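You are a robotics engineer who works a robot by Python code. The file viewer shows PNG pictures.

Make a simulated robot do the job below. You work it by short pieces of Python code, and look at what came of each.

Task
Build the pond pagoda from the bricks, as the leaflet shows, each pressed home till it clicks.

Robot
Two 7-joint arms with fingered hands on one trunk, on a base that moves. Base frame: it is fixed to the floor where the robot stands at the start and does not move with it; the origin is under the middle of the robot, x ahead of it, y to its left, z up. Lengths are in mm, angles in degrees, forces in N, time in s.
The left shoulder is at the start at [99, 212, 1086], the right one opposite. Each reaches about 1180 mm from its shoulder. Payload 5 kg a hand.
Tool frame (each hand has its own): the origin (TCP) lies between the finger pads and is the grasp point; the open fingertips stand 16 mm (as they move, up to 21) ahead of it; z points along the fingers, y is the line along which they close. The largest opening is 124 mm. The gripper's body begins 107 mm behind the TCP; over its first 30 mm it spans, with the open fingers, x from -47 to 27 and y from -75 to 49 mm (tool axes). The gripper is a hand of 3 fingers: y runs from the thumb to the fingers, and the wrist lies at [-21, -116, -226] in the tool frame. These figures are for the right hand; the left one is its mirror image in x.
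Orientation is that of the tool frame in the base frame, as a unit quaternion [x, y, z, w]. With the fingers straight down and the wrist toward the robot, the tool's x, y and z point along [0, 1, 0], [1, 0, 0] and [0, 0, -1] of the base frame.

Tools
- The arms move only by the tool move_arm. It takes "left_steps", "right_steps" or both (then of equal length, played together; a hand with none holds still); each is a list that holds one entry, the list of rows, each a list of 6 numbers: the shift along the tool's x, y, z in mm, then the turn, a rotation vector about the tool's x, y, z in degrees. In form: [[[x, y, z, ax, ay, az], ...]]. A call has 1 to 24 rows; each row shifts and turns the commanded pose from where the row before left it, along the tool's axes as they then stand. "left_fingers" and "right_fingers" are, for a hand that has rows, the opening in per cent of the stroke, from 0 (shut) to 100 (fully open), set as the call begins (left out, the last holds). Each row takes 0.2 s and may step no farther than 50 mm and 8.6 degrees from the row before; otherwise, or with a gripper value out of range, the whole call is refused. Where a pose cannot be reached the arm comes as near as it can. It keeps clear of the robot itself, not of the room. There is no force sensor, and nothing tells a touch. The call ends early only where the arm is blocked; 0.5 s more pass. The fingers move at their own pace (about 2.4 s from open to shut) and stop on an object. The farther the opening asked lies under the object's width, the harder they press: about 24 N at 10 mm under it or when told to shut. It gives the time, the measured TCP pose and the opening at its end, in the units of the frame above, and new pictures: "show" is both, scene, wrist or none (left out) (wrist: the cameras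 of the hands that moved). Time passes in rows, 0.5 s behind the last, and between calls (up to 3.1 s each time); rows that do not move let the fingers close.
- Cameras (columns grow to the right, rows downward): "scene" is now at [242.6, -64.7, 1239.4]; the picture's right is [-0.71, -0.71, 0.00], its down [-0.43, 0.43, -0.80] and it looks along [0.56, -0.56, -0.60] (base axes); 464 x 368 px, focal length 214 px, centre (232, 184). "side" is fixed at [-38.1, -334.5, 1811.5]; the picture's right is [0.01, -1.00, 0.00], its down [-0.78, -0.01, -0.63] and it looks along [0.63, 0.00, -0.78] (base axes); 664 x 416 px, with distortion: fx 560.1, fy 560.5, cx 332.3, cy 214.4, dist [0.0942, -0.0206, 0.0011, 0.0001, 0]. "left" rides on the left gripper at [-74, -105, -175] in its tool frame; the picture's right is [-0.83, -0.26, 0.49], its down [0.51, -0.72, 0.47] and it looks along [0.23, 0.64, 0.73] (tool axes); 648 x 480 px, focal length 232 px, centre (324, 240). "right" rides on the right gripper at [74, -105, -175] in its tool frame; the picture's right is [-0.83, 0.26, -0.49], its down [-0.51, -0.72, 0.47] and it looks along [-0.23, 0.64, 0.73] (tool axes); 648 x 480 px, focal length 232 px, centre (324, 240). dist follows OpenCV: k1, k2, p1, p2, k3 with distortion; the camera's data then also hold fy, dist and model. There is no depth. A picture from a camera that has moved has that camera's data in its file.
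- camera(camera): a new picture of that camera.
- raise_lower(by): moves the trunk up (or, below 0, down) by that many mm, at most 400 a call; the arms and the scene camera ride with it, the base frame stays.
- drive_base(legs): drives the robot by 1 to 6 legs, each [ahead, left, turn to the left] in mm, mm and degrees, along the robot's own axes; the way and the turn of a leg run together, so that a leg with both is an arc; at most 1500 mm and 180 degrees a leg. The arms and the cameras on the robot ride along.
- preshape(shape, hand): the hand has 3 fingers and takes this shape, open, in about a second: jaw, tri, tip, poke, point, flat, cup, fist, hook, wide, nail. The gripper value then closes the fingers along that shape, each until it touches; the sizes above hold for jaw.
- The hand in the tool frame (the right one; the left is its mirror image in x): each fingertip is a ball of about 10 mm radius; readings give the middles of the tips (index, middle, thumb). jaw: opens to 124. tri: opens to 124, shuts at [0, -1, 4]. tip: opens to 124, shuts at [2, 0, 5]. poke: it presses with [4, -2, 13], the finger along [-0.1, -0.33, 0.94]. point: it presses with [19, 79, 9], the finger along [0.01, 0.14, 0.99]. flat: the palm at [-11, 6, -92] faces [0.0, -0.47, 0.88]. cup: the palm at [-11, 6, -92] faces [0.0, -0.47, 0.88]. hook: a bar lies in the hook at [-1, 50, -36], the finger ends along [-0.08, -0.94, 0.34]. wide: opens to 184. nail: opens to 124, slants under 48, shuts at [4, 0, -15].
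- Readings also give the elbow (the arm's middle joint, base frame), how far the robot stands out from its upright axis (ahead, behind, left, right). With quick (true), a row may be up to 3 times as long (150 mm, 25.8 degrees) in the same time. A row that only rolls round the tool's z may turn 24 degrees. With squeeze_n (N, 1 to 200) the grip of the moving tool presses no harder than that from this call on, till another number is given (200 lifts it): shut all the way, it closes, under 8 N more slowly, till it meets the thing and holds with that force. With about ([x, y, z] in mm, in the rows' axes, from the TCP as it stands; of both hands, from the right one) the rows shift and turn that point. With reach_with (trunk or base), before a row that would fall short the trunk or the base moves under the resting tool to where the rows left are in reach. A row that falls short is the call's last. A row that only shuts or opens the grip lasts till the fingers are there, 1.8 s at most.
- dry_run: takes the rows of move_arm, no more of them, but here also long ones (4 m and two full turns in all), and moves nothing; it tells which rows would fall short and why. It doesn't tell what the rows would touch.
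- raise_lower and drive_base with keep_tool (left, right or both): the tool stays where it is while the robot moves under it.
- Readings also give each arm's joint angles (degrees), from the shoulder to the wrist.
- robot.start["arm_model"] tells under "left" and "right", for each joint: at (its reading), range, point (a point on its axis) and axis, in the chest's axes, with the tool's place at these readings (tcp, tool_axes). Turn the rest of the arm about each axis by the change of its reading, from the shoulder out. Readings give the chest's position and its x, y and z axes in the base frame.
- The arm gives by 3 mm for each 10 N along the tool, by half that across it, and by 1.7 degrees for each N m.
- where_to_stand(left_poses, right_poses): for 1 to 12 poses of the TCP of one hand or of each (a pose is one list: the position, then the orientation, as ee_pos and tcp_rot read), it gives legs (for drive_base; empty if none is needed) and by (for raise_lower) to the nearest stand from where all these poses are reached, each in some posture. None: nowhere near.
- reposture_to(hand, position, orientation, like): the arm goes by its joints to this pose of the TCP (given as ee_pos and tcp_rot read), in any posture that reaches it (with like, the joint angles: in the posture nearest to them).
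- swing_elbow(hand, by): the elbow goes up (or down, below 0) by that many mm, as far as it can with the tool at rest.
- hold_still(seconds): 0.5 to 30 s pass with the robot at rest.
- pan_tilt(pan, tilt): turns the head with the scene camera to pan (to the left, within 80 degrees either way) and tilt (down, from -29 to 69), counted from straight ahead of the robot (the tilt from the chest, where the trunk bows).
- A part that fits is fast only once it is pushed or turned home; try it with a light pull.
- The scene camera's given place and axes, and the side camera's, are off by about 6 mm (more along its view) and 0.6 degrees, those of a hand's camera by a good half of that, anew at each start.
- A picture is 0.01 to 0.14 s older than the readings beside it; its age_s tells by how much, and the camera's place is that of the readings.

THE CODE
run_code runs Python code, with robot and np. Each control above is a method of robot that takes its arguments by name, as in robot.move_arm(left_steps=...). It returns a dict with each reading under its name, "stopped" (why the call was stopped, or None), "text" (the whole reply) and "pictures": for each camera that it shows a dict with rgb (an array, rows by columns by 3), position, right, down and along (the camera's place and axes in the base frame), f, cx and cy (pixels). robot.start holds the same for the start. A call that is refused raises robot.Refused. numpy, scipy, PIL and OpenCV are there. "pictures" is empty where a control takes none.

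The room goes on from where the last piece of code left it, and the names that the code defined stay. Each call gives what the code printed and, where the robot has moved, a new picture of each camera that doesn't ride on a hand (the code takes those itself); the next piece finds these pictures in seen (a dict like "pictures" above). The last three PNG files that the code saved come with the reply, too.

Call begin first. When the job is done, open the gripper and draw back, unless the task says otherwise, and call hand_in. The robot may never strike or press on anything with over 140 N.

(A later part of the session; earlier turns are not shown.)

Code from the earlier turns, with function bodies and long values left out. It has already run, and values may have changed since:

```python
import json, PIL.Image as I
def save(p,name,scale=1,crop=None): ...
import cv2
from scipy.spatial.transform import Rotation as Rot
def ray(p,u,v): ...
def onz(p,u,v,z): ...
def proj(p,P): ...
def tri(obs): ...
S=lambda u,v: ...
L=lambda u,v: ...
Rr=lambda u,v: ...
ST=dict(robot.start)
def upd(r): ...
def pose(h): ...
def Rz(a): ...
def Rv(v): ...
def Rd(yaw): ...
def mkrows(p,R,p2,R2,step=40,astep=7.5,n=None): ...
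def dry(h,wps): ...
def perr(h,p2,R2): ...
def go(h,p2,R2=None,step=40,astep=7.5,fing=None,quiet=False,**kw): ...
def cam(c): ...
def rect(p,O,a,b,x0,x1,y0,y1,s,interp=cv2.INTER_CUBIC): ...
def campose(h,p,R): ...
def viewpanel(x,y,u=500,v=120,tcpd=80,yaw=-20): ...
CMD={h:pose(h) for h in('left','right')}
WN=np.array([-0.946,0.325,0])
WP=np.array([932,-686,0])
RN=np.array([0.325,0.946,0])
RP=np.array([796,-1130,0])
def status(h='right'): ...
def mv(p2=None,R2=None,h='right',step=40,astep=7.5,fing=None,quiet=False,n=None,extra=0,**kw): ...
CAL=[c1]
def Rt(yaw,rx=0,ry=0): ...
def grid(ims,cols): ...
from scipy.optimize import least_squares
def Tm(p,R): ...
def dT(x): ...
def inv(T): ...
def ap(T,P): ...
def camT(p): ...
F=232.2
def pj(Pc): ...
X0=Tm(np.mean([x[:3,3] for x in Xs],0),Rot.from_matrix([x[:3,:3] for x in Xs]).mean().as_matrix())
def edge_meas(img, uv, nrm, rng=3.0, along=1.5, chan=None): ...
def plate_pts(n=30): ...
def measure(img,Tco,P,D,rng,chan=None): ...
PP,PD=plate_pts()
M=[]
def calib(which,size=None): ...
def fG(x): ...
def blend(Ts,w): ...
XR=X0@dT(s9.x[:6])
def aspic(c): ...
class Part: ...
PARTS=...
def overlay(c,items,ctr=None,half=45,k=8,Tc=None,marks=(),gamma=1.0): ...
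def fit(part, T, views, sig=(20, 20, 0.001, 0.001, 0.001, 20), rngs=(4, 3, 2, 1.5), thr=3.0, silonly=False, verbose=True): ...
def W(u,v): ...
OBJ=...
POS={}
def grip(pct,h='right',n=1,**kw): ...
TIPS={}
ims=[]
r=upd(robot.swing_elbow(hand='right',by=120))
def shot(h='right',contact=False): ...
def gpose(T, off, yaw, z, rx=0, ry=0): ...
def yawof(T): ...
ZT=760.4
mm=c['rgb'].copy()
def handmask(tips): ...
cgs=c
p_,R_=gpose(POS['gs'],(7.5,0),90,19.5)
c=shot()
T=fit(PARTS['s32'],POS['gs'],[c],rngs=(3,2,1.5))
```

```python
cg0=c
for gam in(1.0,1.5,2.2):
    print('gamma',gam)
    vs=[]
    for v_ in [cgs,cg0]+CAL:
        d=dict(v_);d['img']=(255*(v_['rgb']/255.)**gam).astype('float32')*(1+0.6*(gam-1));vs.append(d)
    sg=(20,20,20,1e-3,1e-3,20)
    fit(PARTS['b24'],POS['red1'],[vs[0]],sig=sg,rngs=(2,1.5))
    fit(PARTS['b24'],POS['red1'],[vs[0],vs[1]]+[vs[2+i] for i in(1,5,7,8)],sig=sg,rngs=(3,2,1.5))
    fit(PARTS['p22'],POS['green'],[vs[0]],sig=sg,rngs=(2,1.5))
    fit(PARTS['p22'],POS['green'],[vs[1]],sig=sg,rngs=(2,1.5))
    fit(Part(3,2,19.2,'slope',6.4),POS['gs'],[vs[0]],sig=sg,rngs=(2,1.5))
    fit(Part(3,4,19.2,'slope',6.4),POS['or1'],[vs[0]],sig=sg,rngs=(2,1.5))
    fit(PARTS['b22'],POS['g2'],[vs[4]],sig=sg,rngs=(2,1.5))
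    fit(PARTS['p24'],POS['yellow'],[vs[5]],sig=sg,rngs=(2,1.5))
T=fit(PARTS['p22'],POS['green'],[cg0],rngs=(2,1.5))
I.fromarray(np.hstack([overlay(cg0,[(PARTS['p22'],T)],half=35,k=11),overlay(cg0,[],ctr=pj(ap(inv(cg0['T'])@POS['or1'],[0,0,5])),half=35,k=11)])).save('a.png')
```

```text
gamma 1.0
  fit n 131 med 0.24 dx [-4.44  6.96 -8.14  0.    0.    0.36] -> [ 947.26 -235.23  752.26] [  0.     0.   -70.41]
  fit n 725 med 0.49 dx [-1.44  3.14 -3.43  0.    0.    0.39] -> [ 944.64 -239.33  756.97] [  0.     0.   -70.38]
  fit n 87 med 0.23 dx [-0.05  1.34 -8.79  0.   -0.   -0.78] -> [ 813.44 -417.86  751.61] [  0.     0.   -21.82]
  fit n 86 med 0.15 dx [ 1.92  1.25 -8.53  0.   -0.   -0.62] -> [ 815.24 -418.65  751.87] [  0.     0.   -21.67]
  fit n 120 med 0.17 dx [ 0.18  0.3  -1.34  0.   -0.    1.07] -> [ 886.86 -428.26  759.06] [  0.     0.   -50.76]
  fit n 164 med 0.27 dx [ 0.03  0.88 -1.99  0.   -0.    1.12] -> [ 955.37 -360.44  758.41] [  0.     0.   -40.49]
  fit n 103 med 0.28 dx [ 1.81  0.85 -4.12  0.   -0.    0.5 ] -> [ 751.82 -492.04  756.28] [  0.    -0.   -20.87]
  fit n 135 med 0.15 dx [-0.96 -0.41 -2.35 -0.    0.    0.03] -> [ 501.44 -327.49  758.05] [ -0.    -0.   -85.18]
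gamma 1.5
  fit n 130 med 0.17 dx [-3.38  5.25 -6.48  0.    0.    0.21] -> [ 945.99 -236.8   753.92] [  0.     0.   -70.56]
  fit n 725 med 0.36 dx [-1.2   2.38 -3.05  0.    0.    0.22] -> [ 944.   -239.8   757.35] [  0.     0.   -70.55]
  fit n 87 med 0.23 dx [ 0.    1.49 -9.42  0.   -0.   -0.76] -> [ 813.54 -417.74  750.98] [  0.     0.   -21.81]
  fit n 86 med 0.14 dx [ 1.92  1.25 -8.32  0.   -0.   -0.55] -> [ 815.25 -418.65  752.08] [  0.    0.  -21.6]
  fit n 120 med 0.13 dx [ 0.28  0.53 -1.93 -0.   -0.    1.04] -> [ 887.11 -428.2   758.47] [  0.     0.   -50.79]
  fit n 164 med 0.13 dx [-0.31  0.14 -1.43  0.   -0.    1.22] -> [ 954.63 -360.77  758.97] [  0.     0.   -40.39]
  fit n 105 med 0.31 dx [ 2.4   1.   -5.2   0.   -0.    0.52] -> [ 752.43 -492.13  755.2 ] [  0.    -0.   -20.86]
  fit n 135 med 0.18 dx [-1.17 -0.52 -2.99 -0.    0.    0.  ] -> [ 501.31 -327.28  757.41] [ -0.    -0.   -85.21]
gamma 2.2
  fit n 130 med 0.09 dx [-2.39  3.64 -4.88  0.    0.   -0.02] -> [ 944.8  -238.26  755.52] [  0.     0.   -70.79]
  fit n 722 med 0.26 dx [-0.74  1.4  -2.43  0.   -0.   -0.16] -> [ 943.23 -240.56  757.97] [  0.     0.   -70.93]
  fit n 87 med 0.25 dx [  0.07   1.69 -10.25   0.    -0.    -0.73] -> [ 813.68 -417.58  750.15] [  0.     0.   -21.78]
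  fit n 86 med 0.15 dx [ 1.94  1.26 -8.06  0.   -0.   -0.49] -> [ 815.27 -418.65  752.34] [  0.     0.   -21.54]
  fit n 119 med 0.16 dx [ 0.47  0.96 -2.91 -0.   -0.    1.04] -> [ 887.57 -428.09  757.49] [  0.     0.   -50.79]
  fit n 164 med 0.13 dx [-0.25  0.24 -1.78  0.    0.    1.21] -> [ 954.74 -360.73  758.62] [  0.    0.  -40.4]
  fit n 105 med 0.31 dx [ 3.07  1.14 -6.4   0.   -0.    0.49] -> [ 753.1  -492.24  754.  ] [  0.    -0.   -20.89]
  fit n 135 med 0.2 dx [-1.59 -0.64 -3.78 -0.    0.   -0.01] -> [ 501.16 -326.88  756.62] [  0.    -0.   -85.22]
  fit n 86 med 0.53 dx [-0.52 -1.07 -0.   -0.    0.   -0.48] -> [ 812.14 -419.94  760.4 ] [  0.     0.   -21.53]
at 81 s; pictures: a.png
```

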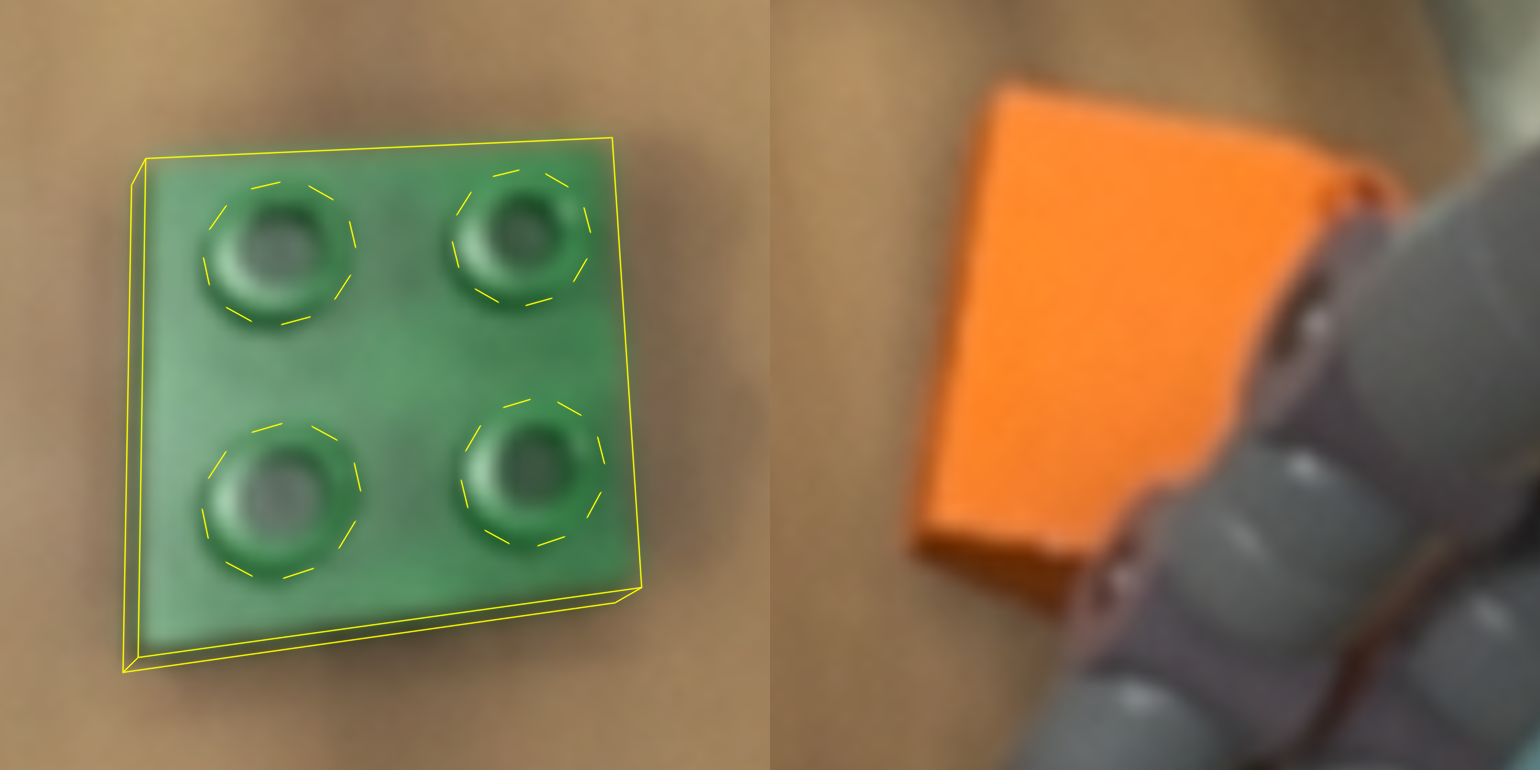

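```python
def lin(rgb): return ((np.asarray(rgb)/255.)**2.2*255).astype('float32')
def satur(rgb):
    l=lin(rgb);return l.max(2)-l.min(2)
_g=np.arange(-8,8.01,0.25);_X,_Y=np.meshgrid(_g,_g)
_k=np.arange(-4.5,4.51,0.25);_r=np.hypot(*np.meshgrid(_k,_k))
_t=np.where(_r<=4.5,1/(1+np.exp(-(_r-2.9)/0.5)),0).astype('float32');_m=(_r<=4.5).astype('float32');_t=(_t-_m*(_t.sum()/_m.sum())).astype('float32')
def holes(chan,Tco,studs,rng=2.5):
    out=[];sc=[]
    for s_ in studs:
        P=np.stack([_X+s_[0],_Y+s_[1],0*_X+s_[2]],-1);uv=pj(ap(Tco,P)).astype('float32')
        pt=cv2.remap(chan,uv[...,0],uv[...,1],cv2.INTER_CUBIC)
        cc=cv2.matchTemplate(pt,_t,cv2.TM_CCORR);n=cc.shape[0];g=(np.arange(n)-(n-1)/2)*0.25
        c2=np.where(np.hypot(*np.meshgrid(g,g))<=rng,cc,-1e9);j,i=np.unravel_index(c2.argmax(),cc.shape)
        pk=lambda a,b,c:0.5*(a-c)/min(a-2*b+c,-1e-9)
        dx=g[i]+0.25*np.clip(pk(*cc[j,i-1:i+2]),-1,1);dy=g[j]+0.25*np.clip(pk(*cc[j-1:j+2,i]),-1,1)
        o=(pt.shape[0]-n)//2;w=pt[j:j+2*o+1,i:i+2*o+1];w0=(w-(w*_m).sum()/_m.sum())*_m
        sc.append(cc[j,i]/(np.linalg.norm(w0)*np.linalg.norm(_t)+1e-9));out.append(pj(ap(Tco,s_+[dx,dy,0])))
    return np.array(out),np.array(sc)
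BS=PARTS['base'].studs*[1,1,0]
HM=[]
for i,c in enumerate(CAL):
    l=lin(c['rgb']);T=M[i][3]
    q,sc=holes(l[...,2]-l[...,0],T,BS+[0,0,3.4]);w=sc>0.6
    qe,n,st=measure(l,T,PP*127.8,PD,2,chan=(0,0,1));we=st>5
    HM.append((q[w],BS[w],qe[we],n[we],PP[we]))
    def f(x): return np.r_[(pj(ap(T@dT(x),BS[w]+[0,0,x[7]]))-q[w]).ravel(),((pj(ap(T@dT(x),PP[we]*x[6]))-qe[we])*n[we]).sum(1)]
    s=least_squares(f,np.r_[np.zeros(6),127,3.4],loss='cauchy',f_scale=0.2);print(i,w.sum(),np.median(sc).round(2),np.median(np.abs(s.fun)).round(3),s.x)
def calib2(which,pitch=None):
    def f(x):
        X=X0@dT(x[:6]);Tp=Tm(x[6:9],Rz(x[9]));k=(pitch or x[10])/16;r=[]
        for i,(q,B,qe,n,P) in enumerate(HM):
            e=x[13+6*i:19+6*i];T=inv(Tm(*CAL[i][which])@dT(e)@X)@Tp
            r.append(np.arcsinh((pj(ap(T,B*k+[0,0,x[12]]))-q).ravel()/0.2)*0.4)
            r.append(np.arcsinh(((pj(ap(T,P*x[11]))-qe)*n).sum(1)/0.2)*0.4);r.append(e/np.array([.4,.4,.4,.1,.1,.1]))
        r.append(x[:6]/np.array([3,3,3,.4,.4,.4]))
        return np.concatenate(r)
    s=least_squares(f,np.r_[np.zeros(6),638,-420,767,-30.5,16,127,3.4,np.zeros(6*len(HM))]);print(which,s.cost,s.x[:13]);print(s.x[13:].reshape(-1,6).std(0),np.sqrt(np.diag(np.linalg.pinv(s.jac.T@s.jac)))[:13]);return s
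sA=calib2('best');sB=calib2('best',16)
```

```text
0 63 0.88 0.086 [  0.     0.13  -0.32  -0.17   0.15  -0.01 127.48   5.39]
1 64 0.93 0.111 [ -0.14   0.05   0.16  -0.31   0.24  -0.   127.39   5.07]
2 64 0.93 0.081 [ -0.1    0.1   -0.79   0.07   0.    -0.04 127.71   5.68]
3 56 0.81 0.103 [ -0.     0.08  -0.73   0.24   0.43  -0.02 127.34   7.35]
4 63 0.95 0.119 [ -0.06   0.34  -0.78   0.08  -0.3   -0.06 127.64   4.58]
5 64 0.94 0.076 [ -0.15   0.07   0.11   0.03   0.24   0.   127.47   4.43]
6 64 0.95 0.098 [ -0.08  -0.02   0.34   0.35   0.65   0.   127.31   4.66]
7 64 0.9 0.088 [ -0.02   0.02  -0.29   0.2    0.55   0.01 127.38   5.02]
8 64 0.92 0.076 [ -0.14  -0.1    2.62   0.55   0.45   0.03 126.11   2.24]
best 116.03779579495675 [  -3.92    0.65   -3.18   -0.03    0.5    -0.25  637.98 -418.86  766.02  -30.47   16.04  127.82    4.88]
[0.32 0.2  0.24 0.05 0.03 0.04] [0.68 0.64 0.85 0.14 0.12 0.16 0.29 0.3  0.88 0.22 0.06 0.46 0.11]
best 116.31174660843787 [  -4.02    0.74   -2.7    -0.04    0.5    -0.24  637.99 -418.93  766.3   -30.48  759.51  127.47    4.87]
[0.32 0.2  0.26 0.05 0.03 0.04] [0.67 0.63 0.57 0.14 0.12 0.16 0.29 0.29 0.79 0.22 0.   0.07 0.11]
at 81 s; pictures: none, as the robot has not moved
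```

```python
XR=X0@dT(sB.x[:6]);TP=Tm(sB.x[6:9],Rz(sB.x[9]));ZT=TP[2,3]-6.4
for i,c in enumerate(CAL): c['T']=Tm(*c['best'])@dT(sB.x[13+6*i:19+6*i])@XR;c['img']=lin(c['rgb'])*1.6
for k in POS: POS[k][2,3]=ZT
HH=4.7;SH=4.0
def shrink(p,d):
    V=p.V
    if p.kind=='round': V[:,:2]*=(p.a-d)/p.a
    else:
        V[:,0]-=d*np.sign(V[:,0])*(np.abs(V[:,0])>p.a-0.01);V[:,1]-=d*np.sign(V[:,1])
    return p
PARTS=dict(b22=Part(2,2,19.2),b24=Part(4,2,19.2),p22=Part(2,2,6.4),p24=Part(4,2,6.4),s32=Part(3,2,19.2,'slope',6),s34=Part(3,4,19.2,'slope',6),r11=Part(1,1,19.2,'round'),base=Part(8,8,6.4))
for k,p_ in PARTS.items(): shrink(p_,0.15 if k=='base' else 0.3)
KIND={k:v[0] for k,v in OBJ.items()};KIND['base']='base'
GREY={'gs','g1','g2'}
def shot(h='right',contact=False):
    p=dict(cam(h));p['tcp']=pose(h);p['cmd']=CMD[h];p['tips']=np.array(ST[h+'_fingertips']);p['h']=h;p['img']=lin(p['rgb'])*1.6;p['w']=ST[h+'_width']
    if h=='right':
        p['best']=blend([Tm(*p['cmd']),Tm(*p['tcp']),camT(p)@inv(X0)],[1e-6,.65,.35] if contact else [.55,.3,.15])
        p['T']=Tm(*p['best'])@XR;p['mask']=handmask(p['tips'])
    else: p['T']=camT(p)
    return p
def occl(items,Tc,grow=2):
    m=np.zeros((480,648),'uint8')
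    for nme,T in items:
        part=PARTS[KIND[nme]];Tco=inv(Tc)@T
        cv2.fillConvexPoly(m,cv2.convexHull(np.round(pj(ap(Tco,part.V))).astype('int32')),1)
        for s_ in part.studs:
            th=np.linspace(0,2*np.pi,9)
            cv2.fillConvexPoly(m,cv2.convexHull(np.round(pj(ap(Tco,s_+np.stack([4.8*np.cos(th),4.8*np.sin(th),SH+0*th],1)))).astype('int32')),1)
    if grow: m=cv2.dilate(m,cv2.getStructuringElement(cv2.MORPH_ELLIPSE,(2*grow+1,2*grow+1)))
    return m==0
def inmask(m,uv):
    uv=np.round(uv).astype(int);ok=(uv[:,0]>3)&(uv[:,0]<644)&(uv[:,1]>3)&(uv[:,1]<476)
    return ok if m is None else ok&m[np.clip(uv[:,1],0,479),np.clip(uv[:,0],0,647)]
def getobs(nme,c,T,rng,mask,thr=3.0,useholes=True):
    part=PARTS[KIND[nme]];Tco=inv(c['T'])@T;P,D,Sl=part.samples(Tco,sp=4 if nme=='base' else 2)
    if nme=='base': k=P[:,2]>6;P,D,Sl=P[k],D[k],Sl[k]|True
    q,n,st=measure(c['img'],Tco,P,D,rng,chan=(0,0,1) if nme=='base' else None);w=(st>thr)&inmask(mask,pj(ap(Tco,P)))
    P,q,n,wt=P[w],q[w],n[w],np.sqrt(np.minimum(st[w]/15,1))*np.where(Sl[w],1,0.7);ne=len(P)
    if useholes and rng<=3:
        Hs=part.studs+[0,0,HH];ok=np.ones(len(Hs),bool)
        for d in((3.5,0,0),(-3.5,0,0),(0,3.5,0),(0,-3.5,0)): ok&=inmask(mask,pj(ap(Tco,Hs+d)))
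        if ok.any():
            im=c['img'];ch=im.mean(2) if nme in GREY else im.max(2)-im.min(2)
            hq,sc=holes(np.ascontiguousarray(ch),Tco,Hs[ok],rng=min(rng,2.5));g=sc>0.6;m=g.sum();hw=1.3 if nme=='base' else 2.0
            P=np.vstack([P,Hs[ok][g],Hs[ok][g]]);q=np.vstack([q,hq[g],hq[g]]);n=np.vstack([n,np.tile([1.,0],(m,1)),np.tile([0,1.],(m,1))]);wt=np.r_[wt,np.full(2*m,hw)]
    return P,q,n,wt,ne
PLAN=(20,20,1e-3,1e-3,1e-3,20)
def fit(nme,T,views,sig=PLAN,rngs=(4,3,2,1.5),occ=(),verbose=True,useholes=True):
    T0=T.copy();x=np.zeros(6);sig=np.array(sig,float)
    masks=[]
    for c in views:
        m=c.get('mask');m=np.ones((480,648),bool) if m is None else m
        masks.append(m&occl(occ,c['T']) if occ else m)
    for rng in rngs:
        obs=[(inv(c['T']),)+getobs(nme,c,T0@dT(x),rng,m,useholes=useholes) for c,m in zip(views,masks)]
        w=np.concatenate([o[4] for o in obs])
        def f(y,raw=False):
            r=np.concatenate([((pj(ap(o[0]@T0@dT(y*sig),o[1]))-o[2])*o[3]).sum(1) for o in obs])
            if raw: return r
            sc=0.4*rng/1.5
            return np.r_[w*np.sign(r)*np.sqrt(np.log1p((r/sc)**2))*0.7,y]
        s=least_squares(f,x/sig);x=s.x*sig
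    r=f(s.x,True);T=T0@dT(x);fit.obs=obs;fit.r=r;fit.x=x
    if verbose: print(f"  fit {nme} edges {sum(o[5] for o in obs)} holes {sum(len(o[1])-o[5] for o in obs)//2} med {np.median(np.abs(r)):.2f} dx {x} -> {T[:3,3]} {Rot.from_matrix(T[:3,:3]).as_euler('xyz',degrees=True)}")
    return T
def ov(c,items,**k): return overlay(c,[(PARTS[KIND[i[0]]],)+tuple(i[1:]) for i in items],**k)
def mk(i=0): return [(q,(255,0,0)) for q in fit.obs[i][2]]
c=shot();T=fit('gs',POS['gs'],[c],rngs=(3,2,1.5));POS['gs']=T;print((inv(Tm(*c['best']))@T)[:3,3])
grip(0,n=3,squeeze_n=24);status();print(ST['right_fingertips'])
c1=shot();T1=fit('gs',POS['gs'],[c1],rngs=(3,2,1.5));m1=mk();H1=inv(Tm(*c1['best']))@T1;print(H1[:3,3])
mv(CMD['right'][0]+[0,0,25],step=8,extra=1)
c2=shot();T2=fit('gs',Tm(*c2['best'])@H1,[c2],rngs=(3,2,1.5));H2=inv(Tm(*c2['best']))@T2;print(H2[:3,3])
I.fromarray(np.hstack([ov(c1,[('gs',T1)],half=45,k=9,marks=m1),ov(c2,[('gs',T2)],half=45,k=9,marks=mk())])).save('a.png')
```

```text
fit gs edges 93 holes 2 med 0.35 dx [ 1.68  0.31  0.    0.   -0.    1.19] -> [ 887.8  -429.43  759.9 ] [  0.     0.   -50.64]
[ 5.79  0.39 19.75]
t83 right [ 891.5 -434.3  779.3] err [ 0.35 -0.1  -0.6 ] [-0.05 -0.1  -0.12] w 27.2 q [90.8, 50.2, -39.3, 73.2, 79.6, -70.3, -29.2] elbow [ 377.1 -564.6  920.9] wall 399
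[[12.5, 22.7, 4.9], [-12.5, 22.5, 4.8], [0.9, -23.0, 3.1]]
  fit gs edges 57 holes 0 med 0.19 dx [-1.04  1.05 -0.   -0.   -0.   -3.28] -> [ 887.95 -427.96  759.9 ] [  0.     0.   -53.93]
[ 6.89  1.43 19.75]
t84 right [ 891.9 -434.9  804.6] err [ 0.75 -0.7  -0.3 ] [-0.15 -0.05 -0.37] w 27.1 q [92.4, 50.3, -38.9, 73.5, 79.6, -72.2, -28.5] elbow [ 386.2 -564.2  928.9] wall 402
  fit gs edges 62 holes 0 med 0.26 dx [ 0.16 -0.44  0.   -0.   -0.   -0.89] -> [ 888.01 -428.48  784.85] [ -0.03  -0.02 -54.91]
[ 6.74  0.99 19.75]
at 84 s; pictures: scene, side, a.png
```

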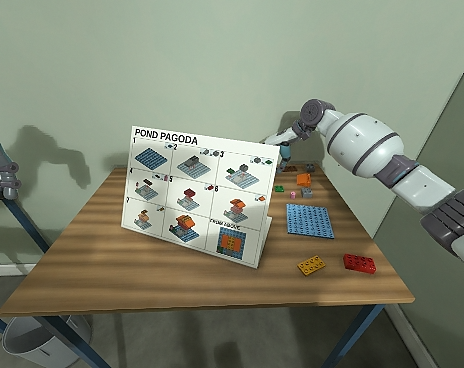

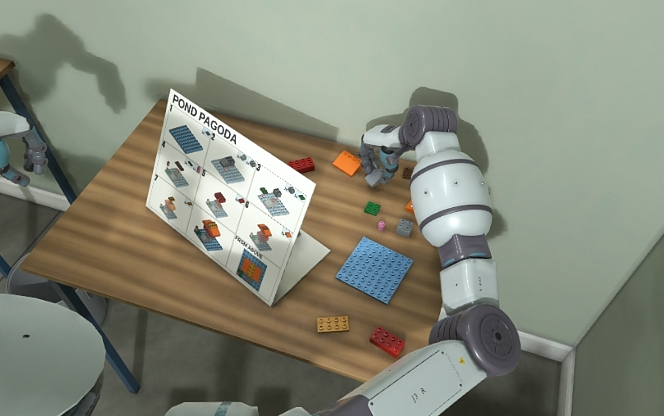

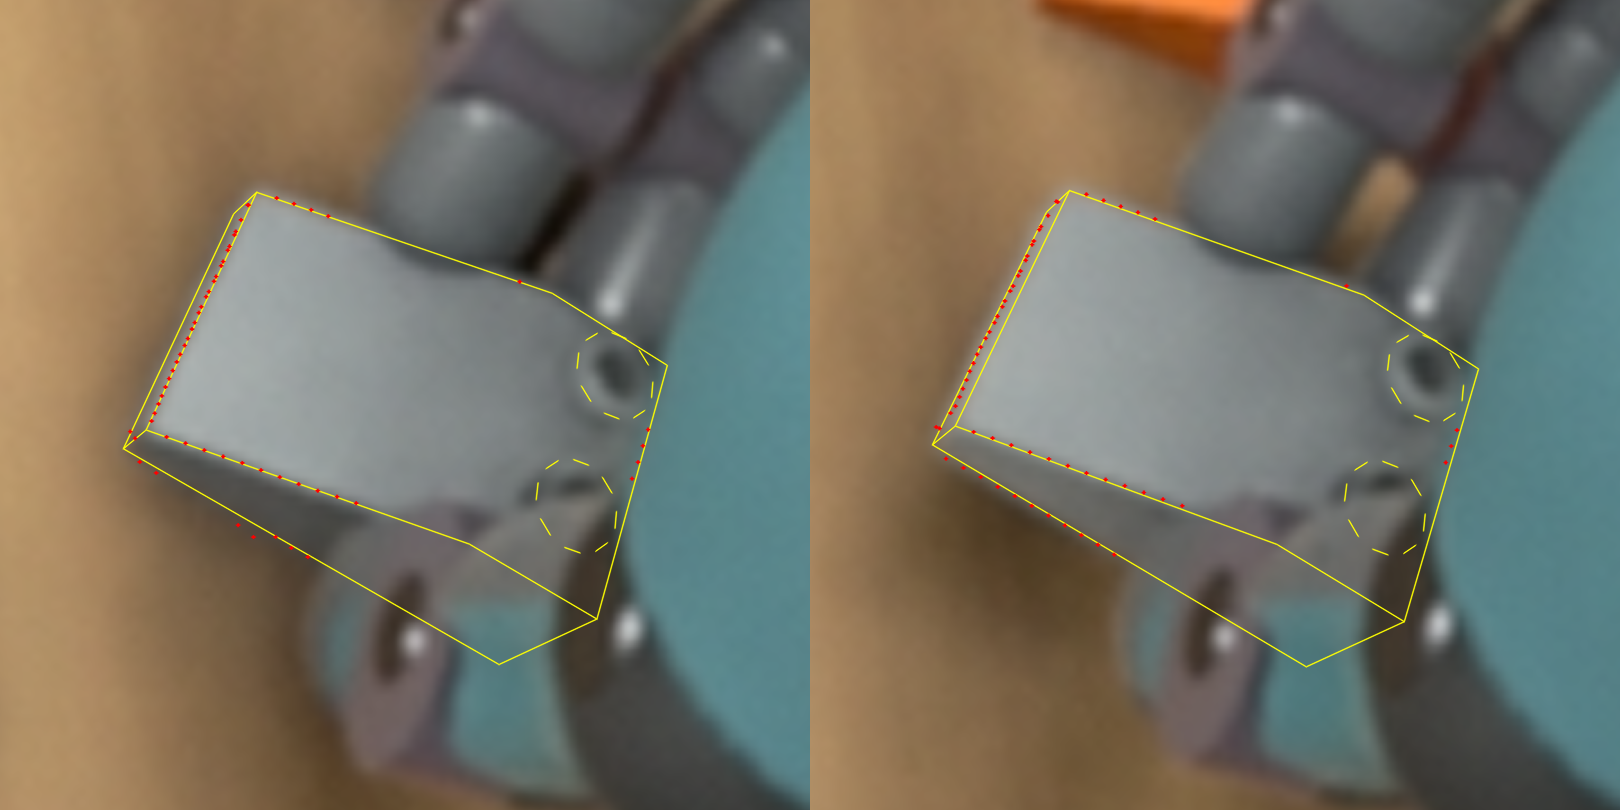

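```python
POS['base']=TP@Tm((0,0,-6.4),np.eye(3))
def tgt(x,y,z,yaw=0): return Tm((x,y,z),Rz(yaw))   # in the base-plate frame: x = rows (away), y = left
TGT={'gs':tgt(-40,0,6.4),'g2':tgt(0,0,6.4),'g1':tgt(0,0,25.6),'green':tgt(-48,48,6.4),'brown':tgt(0,0,44.8,90),'pink':tgt(-56,56,12.8),
     'redL':tgt(0,16,51.2),'redR':tgt(0,-16,51.2),'orL':tgt(0,24,70.4,-90),'orR':tgt(0,-24,70.4,90),'yellow':tgt(0,0,89.6)}
PLACED={}
def placed(B=None):
    B=POS['base'] if B is None else B
    return [(k,B@t) for k,t in PLACED.items()]
def eul(T): return Rot.from_matrix(T[:3,:3]).as_euler('xyz',degrees=True)
def TR_(T): return T[:3,3].copy(),T[:3,:3].copy()
def toolfor(Tobj,H,dz=0):
    T=Tobj@inv(H);T[2,3]+=dz;return TR_(T)
def look(nme,H,target,contact=False,sigH=(2,2,1e-3,1e-3,1e-3,3),show=True,half=60,k=8,fname='a.png',refit=True):
    c=shot(contact=contact);Tt=Tm(*c['best']);Tb=Tt@H
    B=fit('base',POS['base'],[c],sig=(3,3,1,.15,.15,1),rngs=(3,2,1.5),occ=[(nme,Tb)]+placed())
    mb=mk()
    if refit: Tb=fit(nme,Tb,[c],sig=sigH,rngs=(2,1.5));mb=mb+mk()
    E=inv(B@target)@Tb
    print('  rel to target',E[:3,3],eul(E),' H',(inv(Tt)@Tb)[:3,3])
    if show: I.fromarray(np.hstack([ov(c,[(nme,Tb),('base',B,(0,255,255))],half=half,k=k,marks=mb),ov(c,[],ctr=pj(ap(inv(c['T'])@Tb,[0,0,PARTS[KIND[nme]].h/2])),half=half,k=k)])).save(fname)
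    return dict(c=c,B=B,Tb=Tb,H=inv(Tt)@Tb,E=E,Tt=Tt)
H=H2
mv(CMD['right'][0]+[0,0,50],step=20)
p_,R_=toolfor(POS['base']@TGT['gs'],H)
print(p_,yawof(Tm(p_,R_))-90)
mv(p_+[0,0,70],R_,step=30,astep=6)
mv(p_+[0,0,12],R_,step=15,extra=2)
L1=look('gs',H,TGT['gs'])
```

```text
t86 right [ 890.3 -434.6  854.9] err [-0.85 -0.4   0.  ] [-0.15 -0.05 -0.37] w 27.1 q [96.0, 50.3, -38.2, 74.0, 79.5, -76.3, -26.9] elbow [ 392.9 -565.8  947.2] wall 403
[ 609.03 -402.63  786.05] 62.447021624924986
t88 right [ 609.7 -402.4  856.7] err [0.67 0.23 0.65] [-0.52 -0.08  0.12] w 26.7 q [67.3, 82.1, -27.2, 113.6, 107.4, -66.9, -38.6] elbow [ 170.1 -682.7 1032.2] wall 220
t89 right [ 608.7 -402.7  797.7] err [-0.33 -0.07 -0.35] [-0.32  0.23  0.01] w 26.3 q [63.5, 81.9, -30.7, 112.9, 105.7, -61.0, -41.8] elbow [ 164.9 -683.4 1025.5] wall 217
  fit base edges 64 holes 19 med 0.09 dx [-0.69  0.78  0.78  0.02  0.02 -0.02] -> [ 637.79 -417.91  760.69] [  0.02   0.02 -30.5 ]
  fit gs edges 58 holes 0 med 0.22 dx [ 0.05 -0.26 -0.   -0.    0.    2.69] -> [ 603.15 -399.07  778.22] [ -0.17   0.01 -27.77]
  rel to target [ 0.59 -1.34 11.12] [-0.19 -0.01  2.72]  H [ 6.71  0.72 19.75]
at 89 s; pictures: scene, side, a.png
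```

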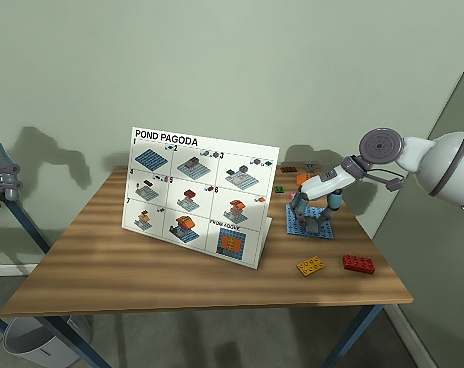

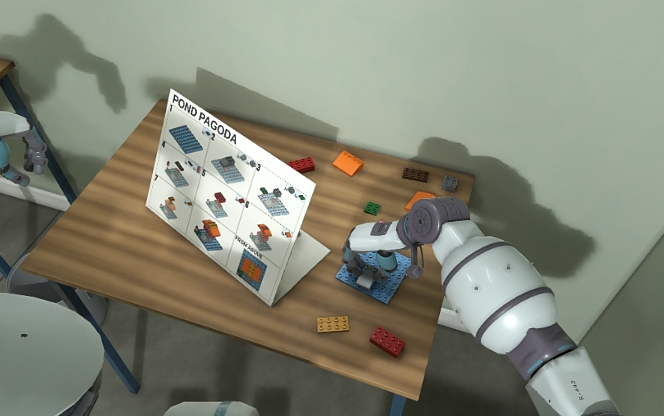

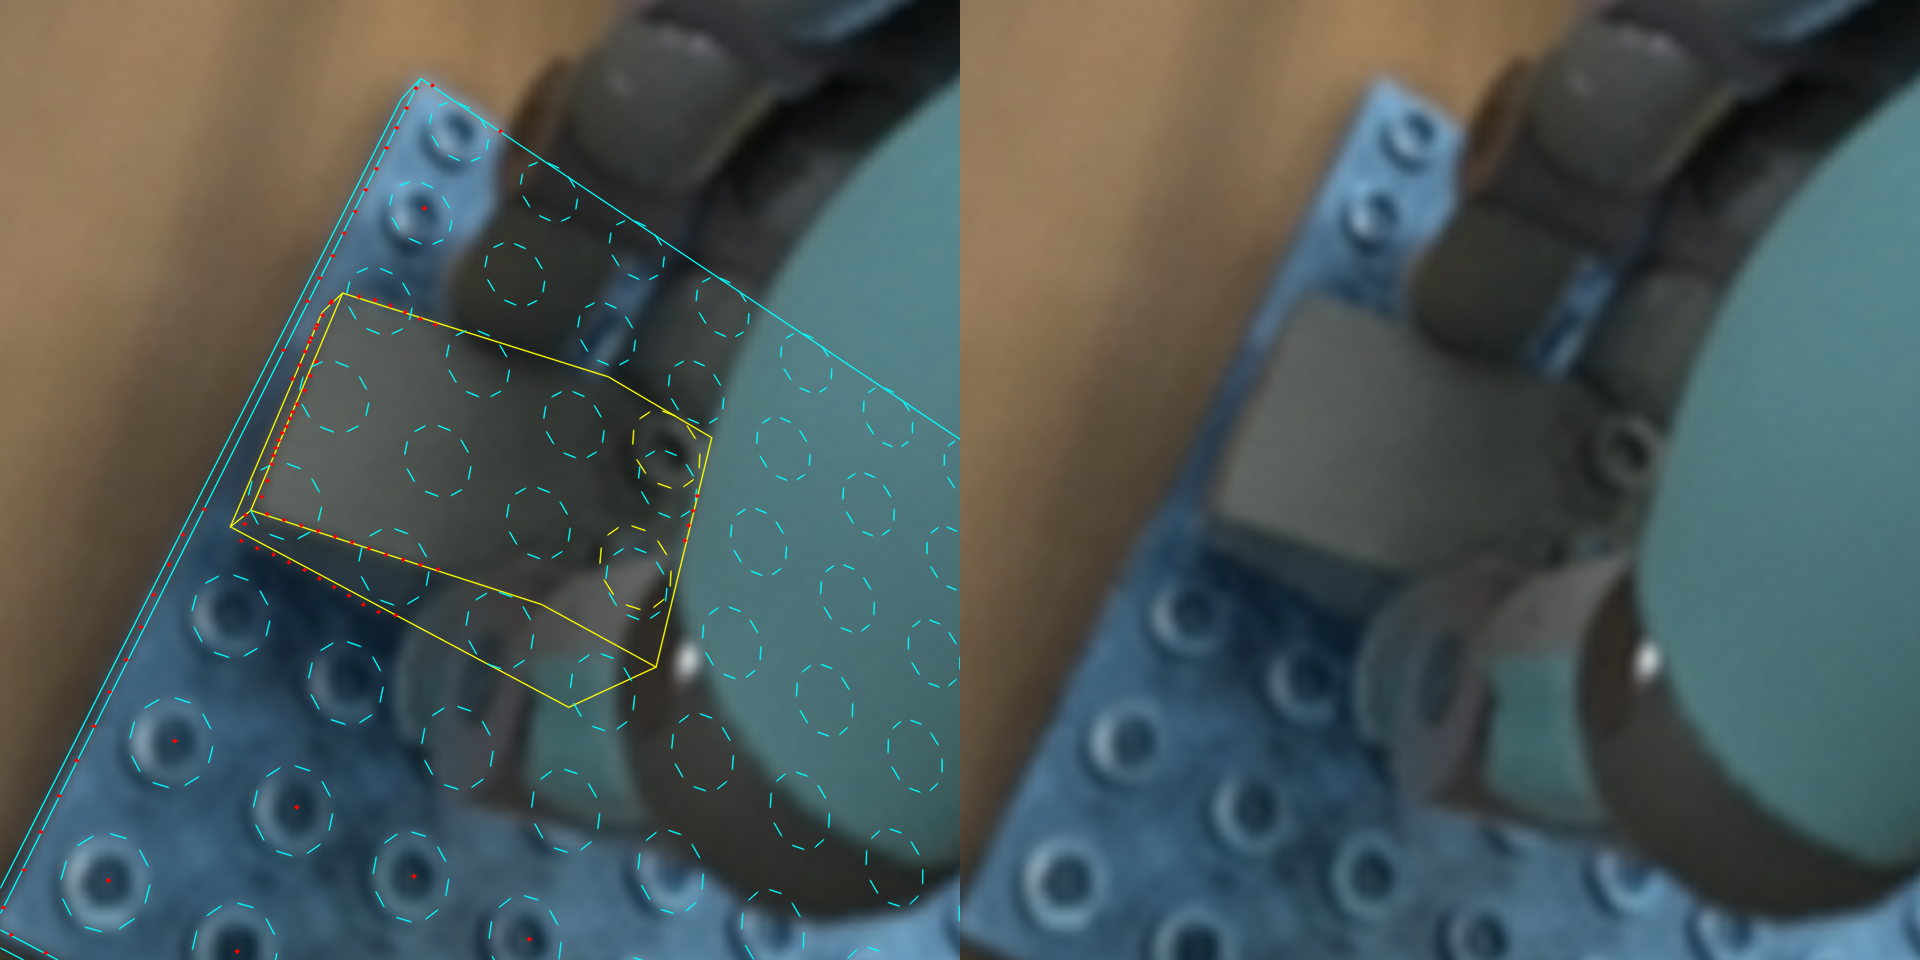

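```python
AM=robot.start['arm_model']
def chestT(): return Tm(np.array(ST['chest position']),np.array(ST['chest axes']).T)
def fk(h,q):
    m=AM[h];T=chestT();pts=[]
    for i in range(7):
        p=np.array(m['point'][i]);pts.append(ap(T,p));a=np.array(m['axis'][i]);a=a/np.linalg.norm(a)
        T=T@Tm(p,Rv(a*(q[i]-m['at'][i])))@Tm(-p,np.eye(3))
    return T@Tm(np.array(m['tcp']),np.array(m['tool_axes']).T),np.array(pts)
for h in('left','right'):
    T,pts=fk(h,ST[h+'_joint angles']);print(T[:3,3],ST[h+'_ee_pos'],pts[3],ST[h+'_elbow'])
def ik(h,p,R,q0,elbow=None,wq=0.01):
    lo,hi=np.array(AM[h]['range']).T
    def f(q):
        T,pts=fk(h,q);r=list(T[:3,3]-p)+list(Rot.from_matrix(T[:3,:3]@R.T).as_rotvec(degrees=True)*4)+list(wq*(q-q0))
        if elbow is not None: r+=list(0.01*(pts[3]-elbow))
        return r
    s=least_squares(f,np.clip(q0,lo+2,hi-2),bounds=(lo+1,hi-1));return s.x,np.abs(s.fun[:6]).max(),fk(h,s.x)[1]
XLs=[]
pp=cam('left');XL=inv(Tm(*pose('left')))@camT(pp);XL[:3,3]=(-74,-105,-175)
def frame(a,b):
    a=a/np.linalg.norm(a);b=b-a*(a@b);b/=np.linalg.norm(b);return np.stack([a,b,np.cross(a,b)],1)
def observer(C,Tg,px=(530,200),roll=20,X=None):
    X=XL if X is None else X
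    C=np.array(C,float);A=np.array(Tg,float)-C;A/=np.linalg.norm(A)
    rt=np.cross(A,[0,0,1.]);rt/=np.linalg.norm(rt);up=np.cross(rt,A)
    a=X[:3,:3]@np.array([(px[0]-324)/F,(px[1]-240)/F,1]);b=-X[:3,3]
    R=frame(A,rt*np.cos(np.radians(roll))+up*np.sin(np.radians(roll)))@frame(a,b).T
    return C-R@X[:3,3],R
for px in((530,200),(500,120),(520,300)):
  for roll in(15,30):
    p_,R_=observer((445,-280,850),(625,-410,795),px,roll)
    box=np.array([(x,y,z) for x in(-31,37) for y,z in((-30,15),(30,15),(65,-40),(50,-107),(-75,-107),(-83,-60))])
    q,e,pts=ik('left',p_,R_,np.array(ST['left_joint angles']),elbow=np.array([350,200,950]))
    print(px,roll,'tcp',p_,'wrist',p_+R_@[21,-116,-226],'minz',(box@R_.T+p_)[:,2].min().round(),'max',(box@R_.T+p_).max(0),q,round(e,2),pts[3])
```

```text
[700.21 259.07 999.16] [700.2, 258.4, 998.8] [ 320.75  636.95 1091.14] [320.0, 636.9, 1089.4]
[ 609.57 -403.35  797.92] [608.7, -402.7, 797.7] [ 165.21 -682.46 1028.08] [164.9, -683.4, 1025.5]
(530, 200) 15 tcp [ 482.26 -493.84  853.34] wrist [ 341.37 -283.3   881.56] minz 761.0 max [ 519.52 -364.15  917.85] [ 28.28 -22.   -52.37 109.63  14.42 -47.44 171.  ] 16.36 [ 61.97   6.41 657.77]
(530, 200) 30 tcp [ 498.82 -486.46  890.06] wrist [ 347.4  -281.52  897.11] minz 796.0 max [ 536.48 -358.58  947.28] [ 99.44  -6.06 -97.55 110.25 -14.86 -54.65 -62.18] 0.0 [518.3  126.05 874.5 ]
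(500, 120) 15 tcp [ 467.1  -495.77  858.98] wrist [ 336.84 -277.21  843.67] minz 758.0 max [ 505.36 -364.48  902.8 ] [ 34.97 -16.93 -58.61 108.32   6.81 -39.18 171.  ] 0.06 [108.99  43.38 640.7 ]
(500, 120) 30 tcp [ 484.8  -487.88  898.24] wrist [ 337.13 -283.67  859.93] minz 789.0 max [ 520.58 -359.83  941.5 ] [ 29.09 -22.   -55.02 108.49  11.84 -34.09 171.  ] 2.18 [ 66.8    5.5  657.83]
(520, 300) 15 tcp [ 503.9  -488.89  845.11] wrist [ 365.88 -289.43  923.47] minz 776.0 max [ 542.48 -361.78  924.3 ] [ 99.79  -6.41 -93.82 109.14   6.86 -55.22 -64.37] 0.0 [520.16 122.99 879.44]
(520, 300) 30 tcp [ 518.62 -482.32  877.79] wrist [ 377.97 -277.62  935.14] minz 817.0 max [ 554.63 -355.61  945.25] [ 99.53  -4.72 -91.68 110.36   0.52 -51.59 -49.08] 0.0 [521.96 136.89 877.64]
at 89 s; pictures: none, as the robot has not moved
```

```python
def capsules(h,q):
    T,pts=fk(h,q);m=np.array([1,1,1]) if h=='right' else np.array([-1,1,1]);tp=lambda v:ap(T,np.array(v,float)*m)
    el,wr=pts[3],pts[5]
    return dict(upper=(pts[1],el,70),fore=(el,wr,60),bulge=(el+(wr-el)*0.55,el+(wr-el)*0.72,92),wrist=(wr,tp((-21,-80,-178)),55),palm=(tp((-15,-70,-165)),tp((-5,15,-90)),42),
        fing=(tp((0,45,-60)),tp((0,35,0)),28),thumb=(tp((0,-55,-80)),tp((0,-35,-3)),22),cam=(tp((74,-105,-175)),tp((0,-90,-185)),18))
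def seg(a,b,n=12): return a+(b-a)*np.linspace(0,1,n)[:,None]
LTL=np.array([938,26,1017.]);LEX=np.array([-0.651,-0.759,0]);LEY=np.array([-0.39,0.335,-0.858]);LEN=np.cross(LEY,LEX)
def d_leaf(P):
    Q=P-LTL;x,y,n=Q@LEX,Q@LEY,Q@LEN
    d=np.sqrt(np.maximum(0,np.maximum(-x,x-430))**2+np.maximum(0,np.maximum(-y,y-300))**2+n**2)
    rib=np.array([[600,-205,765],[715,-295,765],[680,-245,985]]);G=np.array([rib[0]*a+rib[1]*b+rib[2]*(1-a-b) for a in np.linspace(0,1,9) for b in np.linspace(0,1,9) if a+b<=1.001])
    return np.minimum(d,np.linalg.norm(P[:,None]-G[None],axis=2).min(1))
def d_table(P):
    Q=P-np.array([925,-680,760]);a=Q@WN;b=Q@RN
    return np.sqrt(np.maximum(0,np.maximum(-a,a-600))**2+np.maximum(0,np.maximum(-b,b-890))**2+np.maximum(0,Q[:,2])**2)
def clear(h,q,other=True,skip=()):
    cs=capsules(h,q);o='left' if h=='right' else 'right';co=capsules(o,ST[o+'_joint angles']);out={}
    for k,(a,b,r) in cs.items():
        P=seg(a,b)
        ds=dict(leaf=d_leaf(P).min()-r,table=d_table(P).min()-r if k not in('fing','thumb') or h=='left' else 999,wall=((P-WP)@WN).min()-r,rwall=((P-RP)@RN).min()-r,
           arm=min(np.linalg.norm(P[:,None]-seg(a2,b2)[None],axis=2).min()-r-r2 for a2,b2,r2 in co.values()))
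        for kk,d in ds.items():
            if kk not in out or d<out[kk][0]: out[kk]=(int(d),k)
    return out
pO,RO=observer((445,-280,858),(625,-410,795),(530,200),30)
q0=np.array(ST['left_joint angles'])
qO,e,pts=ik('left',pO,RO,np.array([105,0,-90,110,-10,-55,-60.]),elbow=np.array([500,120,1000]));print(qO,e,pts[3])
for t in np.linspace(0,1,11):
    q=q0+(qO-q0)*t;T,pts=fk('left',q);print(T[:3,3],pts[3],clear('left',q))
```

```text
[ 113.74   -8.95 -105.64  110.57  -11.87  -58.24  -45.78] 0.000848517642687252 [552.71 103.4  981.08]
[700.21 259.07 999.16] [ 320.75  636.95 1091.14] {'leaf': (222, 'fing'), 'table': (211, 'fing'), 'wall': (453, 'fing'), 'rwall': (972, 'upper'), 'arm': (283, 'upper')}
[735.11 207.39 965.38] [ 374.95  603.75 1081.65] {'leaf': (149, 'fing'), 'table': (177, 'fing'), 'wall': (407, 'fing'), 'rwall': (972, 'upper'), 'arm': (283, 'upper')}
[762.6  147.9  935.61] [ 423.91  563.7  1070.78] {'leaf': (82, 'fing'), 'table': (147, 'fing'), 'wall': (371, 'fing'), 'rwall': (972, 'upper'), 'arm': (283, 'upper')}
[781.23  80.53 910.69] [ 466.76  517.54 1058.88] {'leaf': (20, 'fing'), 'table': (121, 'fing'), 'wall': (335, 'fing'), 'rwall': (972, 'upper'), 'arm': (283, 'upper')}
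[789.1   5.6 891.2] [ 502.77  466.14 1046.33] {'leaf': (-27, 'fing'), 'table': (99, 'fing'), 'wall': (308, 'fing'), 'rwall': (972, 'upper'), 'arm': (283, 'upper')}
[784.04 -75.94 877.55] [ 531.36  410.43 1033.54] {'leaf': (-23, 'palm'), 'table': (83, 'fing'), 'wall': (292, 'fing'), 'rwall': (893, 'palm'), 'arm': (203, 'palm')}
[ 763.76 -162.31  869.86] [ 552.07  351.41 1020.94] {'leaf': (-38, 'palm'), 'table': (71, 'fing'), 'wall': (289, 'fing'), 'rwall': (809, 'palm'), 'arm': (114, 'fing')}
[ 726.17 -250.73  868.04] [ 564.62  290.12 1008.98] {'leaf': (-38, 'palm'), 'table': (65, 'fing'), 'wall': (301, 'fing'), 'rwall': (722, 'fing'), 'arm': (23, 'fing')}
[ 669.77 -337.45  871.71] [568.87 227.64 998.07] {'leaf': (-3, 'thumb'), 'table': (62, 'fing'), 'wall': (330, 'fing'), 'rwall': (635, 'fing'), 'arm': (-55, 'fing')}
[ 594.05 -417.94  880.2 ] [564.84 165.04 988.65] {'leaf': (67, 'cam'), 'table': (54, 'fing'), 'wall': (378, 'fing'), 'rwall': (550, 'fing'), 'arm': (-46, 'fing')}
[ 499.83 -487.19  892.5 ] [552.71 103.4  981.08] {'leaf': (108, 'bulge'), 'table': (51, 'palm'), 'wall': (445, 'fing'), 'rwall': (458, 'fing'), 'arm': (18, 'thumb')}
at 89 s; pictures: none, as the robot has not moved
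```

```python
qR=np.array(ST['right_joint angles'])
RQ=[]
for p_,yw in(((609,-402,785),60),((638,-419,785),60),((638,-419,820),-31),((622,-353,780),-31)):
    q,e,pts=ik('right',np.array(p_),Rd(yw),qR,elbow=np.array([170,-680,1020]));RQ.append(capsules('right',q));print(q,e,clear('right',q))
def armgap(cs): return min((np.linalg.norm(seg(a,b)[:,None]-seg(a2,b2)[None],axis=2).min()-r-r2,k,k2) for k,(a,b,r) in cs.items() for co in RQ for k2,(a2,b2,r2) in co.items())
for C in((445,-280,845),(420,-260,840),(410,-290,835),(440,-235,840)):
  for px,roll in(((520,300),18),((550,300),18),((550,230),22)):
    p_,R_=observer(C,(625,-410,795),px,roll);q,e,pts=ik('left',p_,R_,qO,elbow=np.array([500,120,1000]));cl=clear('left',q)
    print(C,px,p_,round(e,2),cl['leaf'],cl['table'],armgap(capsules('left',q)))
```

```text
[ 58.8   81.8  -27.5  113.55 103.78 -58.67 -39.44] 0.0015279910563776866 {'leaf': (83, 'fing'), 'table': (72, 'palm'), 'wall': (337, 'wrist'), 'rwall': (146, 'upper'), 'arm': (283, 'upper')}
[ 68.78  79.55 -35.98 108.22 104.61 -60.96 -42.09] 0.001685990800979198 {'leaf': (82, 'fing'), 'table': (72, 'palm'), 'wall': (304, 'wrist'), 'rwall': (157, 'upper'), 'arm': (283, 'upper')}
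[ 74.53  77.25 -39.94 128.94  45.78 -87.18  76.68] 0.005809776512565063 {'leaf': (41, 'cam'), 'table': (107, 'palm'), 'wall': (292, 'fing'), 'rwall': (168, 'upper'), 'arm': (283, 'upper')}
[ 83.22  72.68 -55.18 133.06  40.06 -90.91  85.91] 0.009906600492229245 {'leaf': (42, 'palm'), 'table': (67, 'palm'), 'wall': (329, 'fing'), 'rwall': (193, 'upper'), 'arm': (283, 'upper')}
(445, -280, 845) (520, 300) [ 506.41 -488.14  850.57] 0.0 (102, 'bulge') (28, 'fing') (np.float64(-16.9900292872899), 'wrist', 'bulge')
(445, -280, 845) (550, 300) [ 492.63 -491.5   856.24] 0.0 (104, 'bulge') (32, 'fing') (np.float64(-12.865994526193703), 'wrist', 'bulge')
(445, -280, 845) (550, 230) [ 487.5  -491.41  870.04] 0.0 (105, 'bulge') (31, 'fing') (np.float64(2.4886134825556496), 'thumb', 'bulge')
(420, -260, 840) (520, 300) [ 479.76 -468.26  853.48] 0.0 (120, 'bulge') (28, 'fing') (np.float64(10.565966918530819), 'wrist', 'bulge')
(420, -260, 840) (550, 300) [ 465.75 -471.38  858.72] 0.0 (123, 'bulge') (32, 'fing') (np.float64(7.16461169628505), 'thumb', 'bulge')
(420, -260, 840) (550, 230) [ 460.12 -470.88  872.32] 0.0 (122, 'bulge') (30, 'palm') (np.float64(-2.7644489958415335), 'thumb', 'bulge')
(410, -290, 835) (520, 300) [ 494.61 -489.28  850.93] 0.0 (111, 'bulge') (25, 'fing') (np.float64(-2.044171199673116), 'wrist', 'bulge')
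(410, -290, 835) (550, 300) [ 481.02 -494.06  856.03] 0.0 (114, 'bulge') (29, 'fing') (np.float64(2.48148415885629), 'wrist', 'bulge')
(410, -290, 835) (550, 230) [ 475.19 -494.16  869.55] 0.0 (112, 'bulge') (27, 'palm') (np.float64(4.101203047070726), 'thumb', 'bulge')
(440, -235, 840) (520, 300) [ 473.13 -449.11  853.56] 0.0 (109, 'cam') (28, 'fing') (np.float64(14.989376827541008), 'thumb', 'bulge')
(440, -235, 840) (550, 300) [ 458.84 -450.45  858.79] 0.0 (109, 'cam') (32, 'fing') (np.float64(9.08243423197365), 'thumb', 'bulge')
(440, -235, 840) (550, 230) [ 453.3  -449.24  872.38] 0.0 (109, 'cam') (30, 'palm') (np.float64(-4.786499734521328), 'thumb', 'bulge')
at 89 s; pictures: none, as the robot has not moved
```

```python
from scipy.spatial.transform import Slerp
def slerp(Ra,Rb,t): return Slerp([0,1],Rot.from_matrix([Ra,Rb]))(t).as_matrix()
def checkpath(h,wps,n=4,elbow=None,verbose=True):
    p,R=CMD[h];q=np.array(ST[h+'_joint angles']);worst={}
    for p2,R2 in wps:
        p2=np.array(p2,float)
        for t in np.linspace(0,1,n+1)[1:]:
            q,e,pts=ik(h,p+(p2-p)*t,slerp(R,R2,t),q,elbow=elbow);cl=clear(h,q)
            for k,v in cl.items():
                if k not in worst or v<worst[k]: worst[k]=v
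            if e>1: print('ik err',e)
        if verbose: print(p2,q.round(),pts[3].round(),cl)
        p,R=p2,R2
    print('worst',worst)
pO,RO=observer((440,-235,842),(625,-410,795),(520,300),18)
Rl=CMD['left'][1]
wpsL=[((590,60,980),slerp(Rl,RO,0.35)),((470,-170,930),slerp(Rl,RO,0.75)),((430,-350,880),RO),(pO,RO)]
checkpath('left',wpsL)
print(dry('left',wpsL))
```

```text
ik err 2.02802512129108
ik err 23.282193422582054
[590.  60. 980.] [ 87.  32. -35. 143.  42. -98.  -3.] [440. 448. 850.] {'leaf': (158, 'fing'), 'table': (173, 'upper'), 'wall': (489, 'fing'), 'rwall': (972, 'upper'), 'arm': (283, 'upper')}
ik err 41.71522964403289
ik err 51.63562584233887
ik err 50.59085657941546
ik err 42.344694615815456
[ 470. -170.  930.] [  22.  -22.  -42.  143.    5.  -74. -125.] [ 22.  10. 661.] {'leaf': (72, 'fing'), 'table': (116, 'fing'), 'wall': (527, 'fing'), 'rwall': (698, 'fing'), 'arm': (123, 'fing')}
ik err 21.811379524678728
[ 430. -350.  880.] [  29.  -15.  -52.  133.   17.  -73. -154.] [ 62.  65. 635.] {'leaf': (149, 'thumb'), 'table': (62, 'fing'), 'wall': (555, 'thumb'), 'rwall': (565, 'fing'), 'arm': (120, 'thumb')}
[ 473.2  -449.18  854.26] [  33.  -21.  -53.  117.   15.  -65. -155.] [ 95.  12. 654.] {'leaf': (109, 'cam'), 'table': (29, 'fing'), 'wall': (482, 'thumb'), 'rwall': (485, 'fing'), 'arm': (55, 'thumb')}
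worst {'leaf': (59, 'fing'), 'table': (29, 'fing'), 'wall': (472, 'fing'), 'rwall': (485, 'fing'), 'arm': (55, 'thumb')}
left hand would fall short: row 3, 4, 5, 6, 7, 8, 9, 10, 11, 12 (row 3: joint 4 at its end (1 is at the shoulder); short by 51.0 mm and 12.0 degrees; another posture of the arm reaches the last pose; with reach_with the robot looks for a place from which the rows are in reach)
left fingertips at the last pose, as now bent (base frame): [[476.0, -460.0, 839.0], [464.0, -469.0, 857.0], [486.0, -442.0, 866.0]]
at 89 s; pictures: scene, side
```

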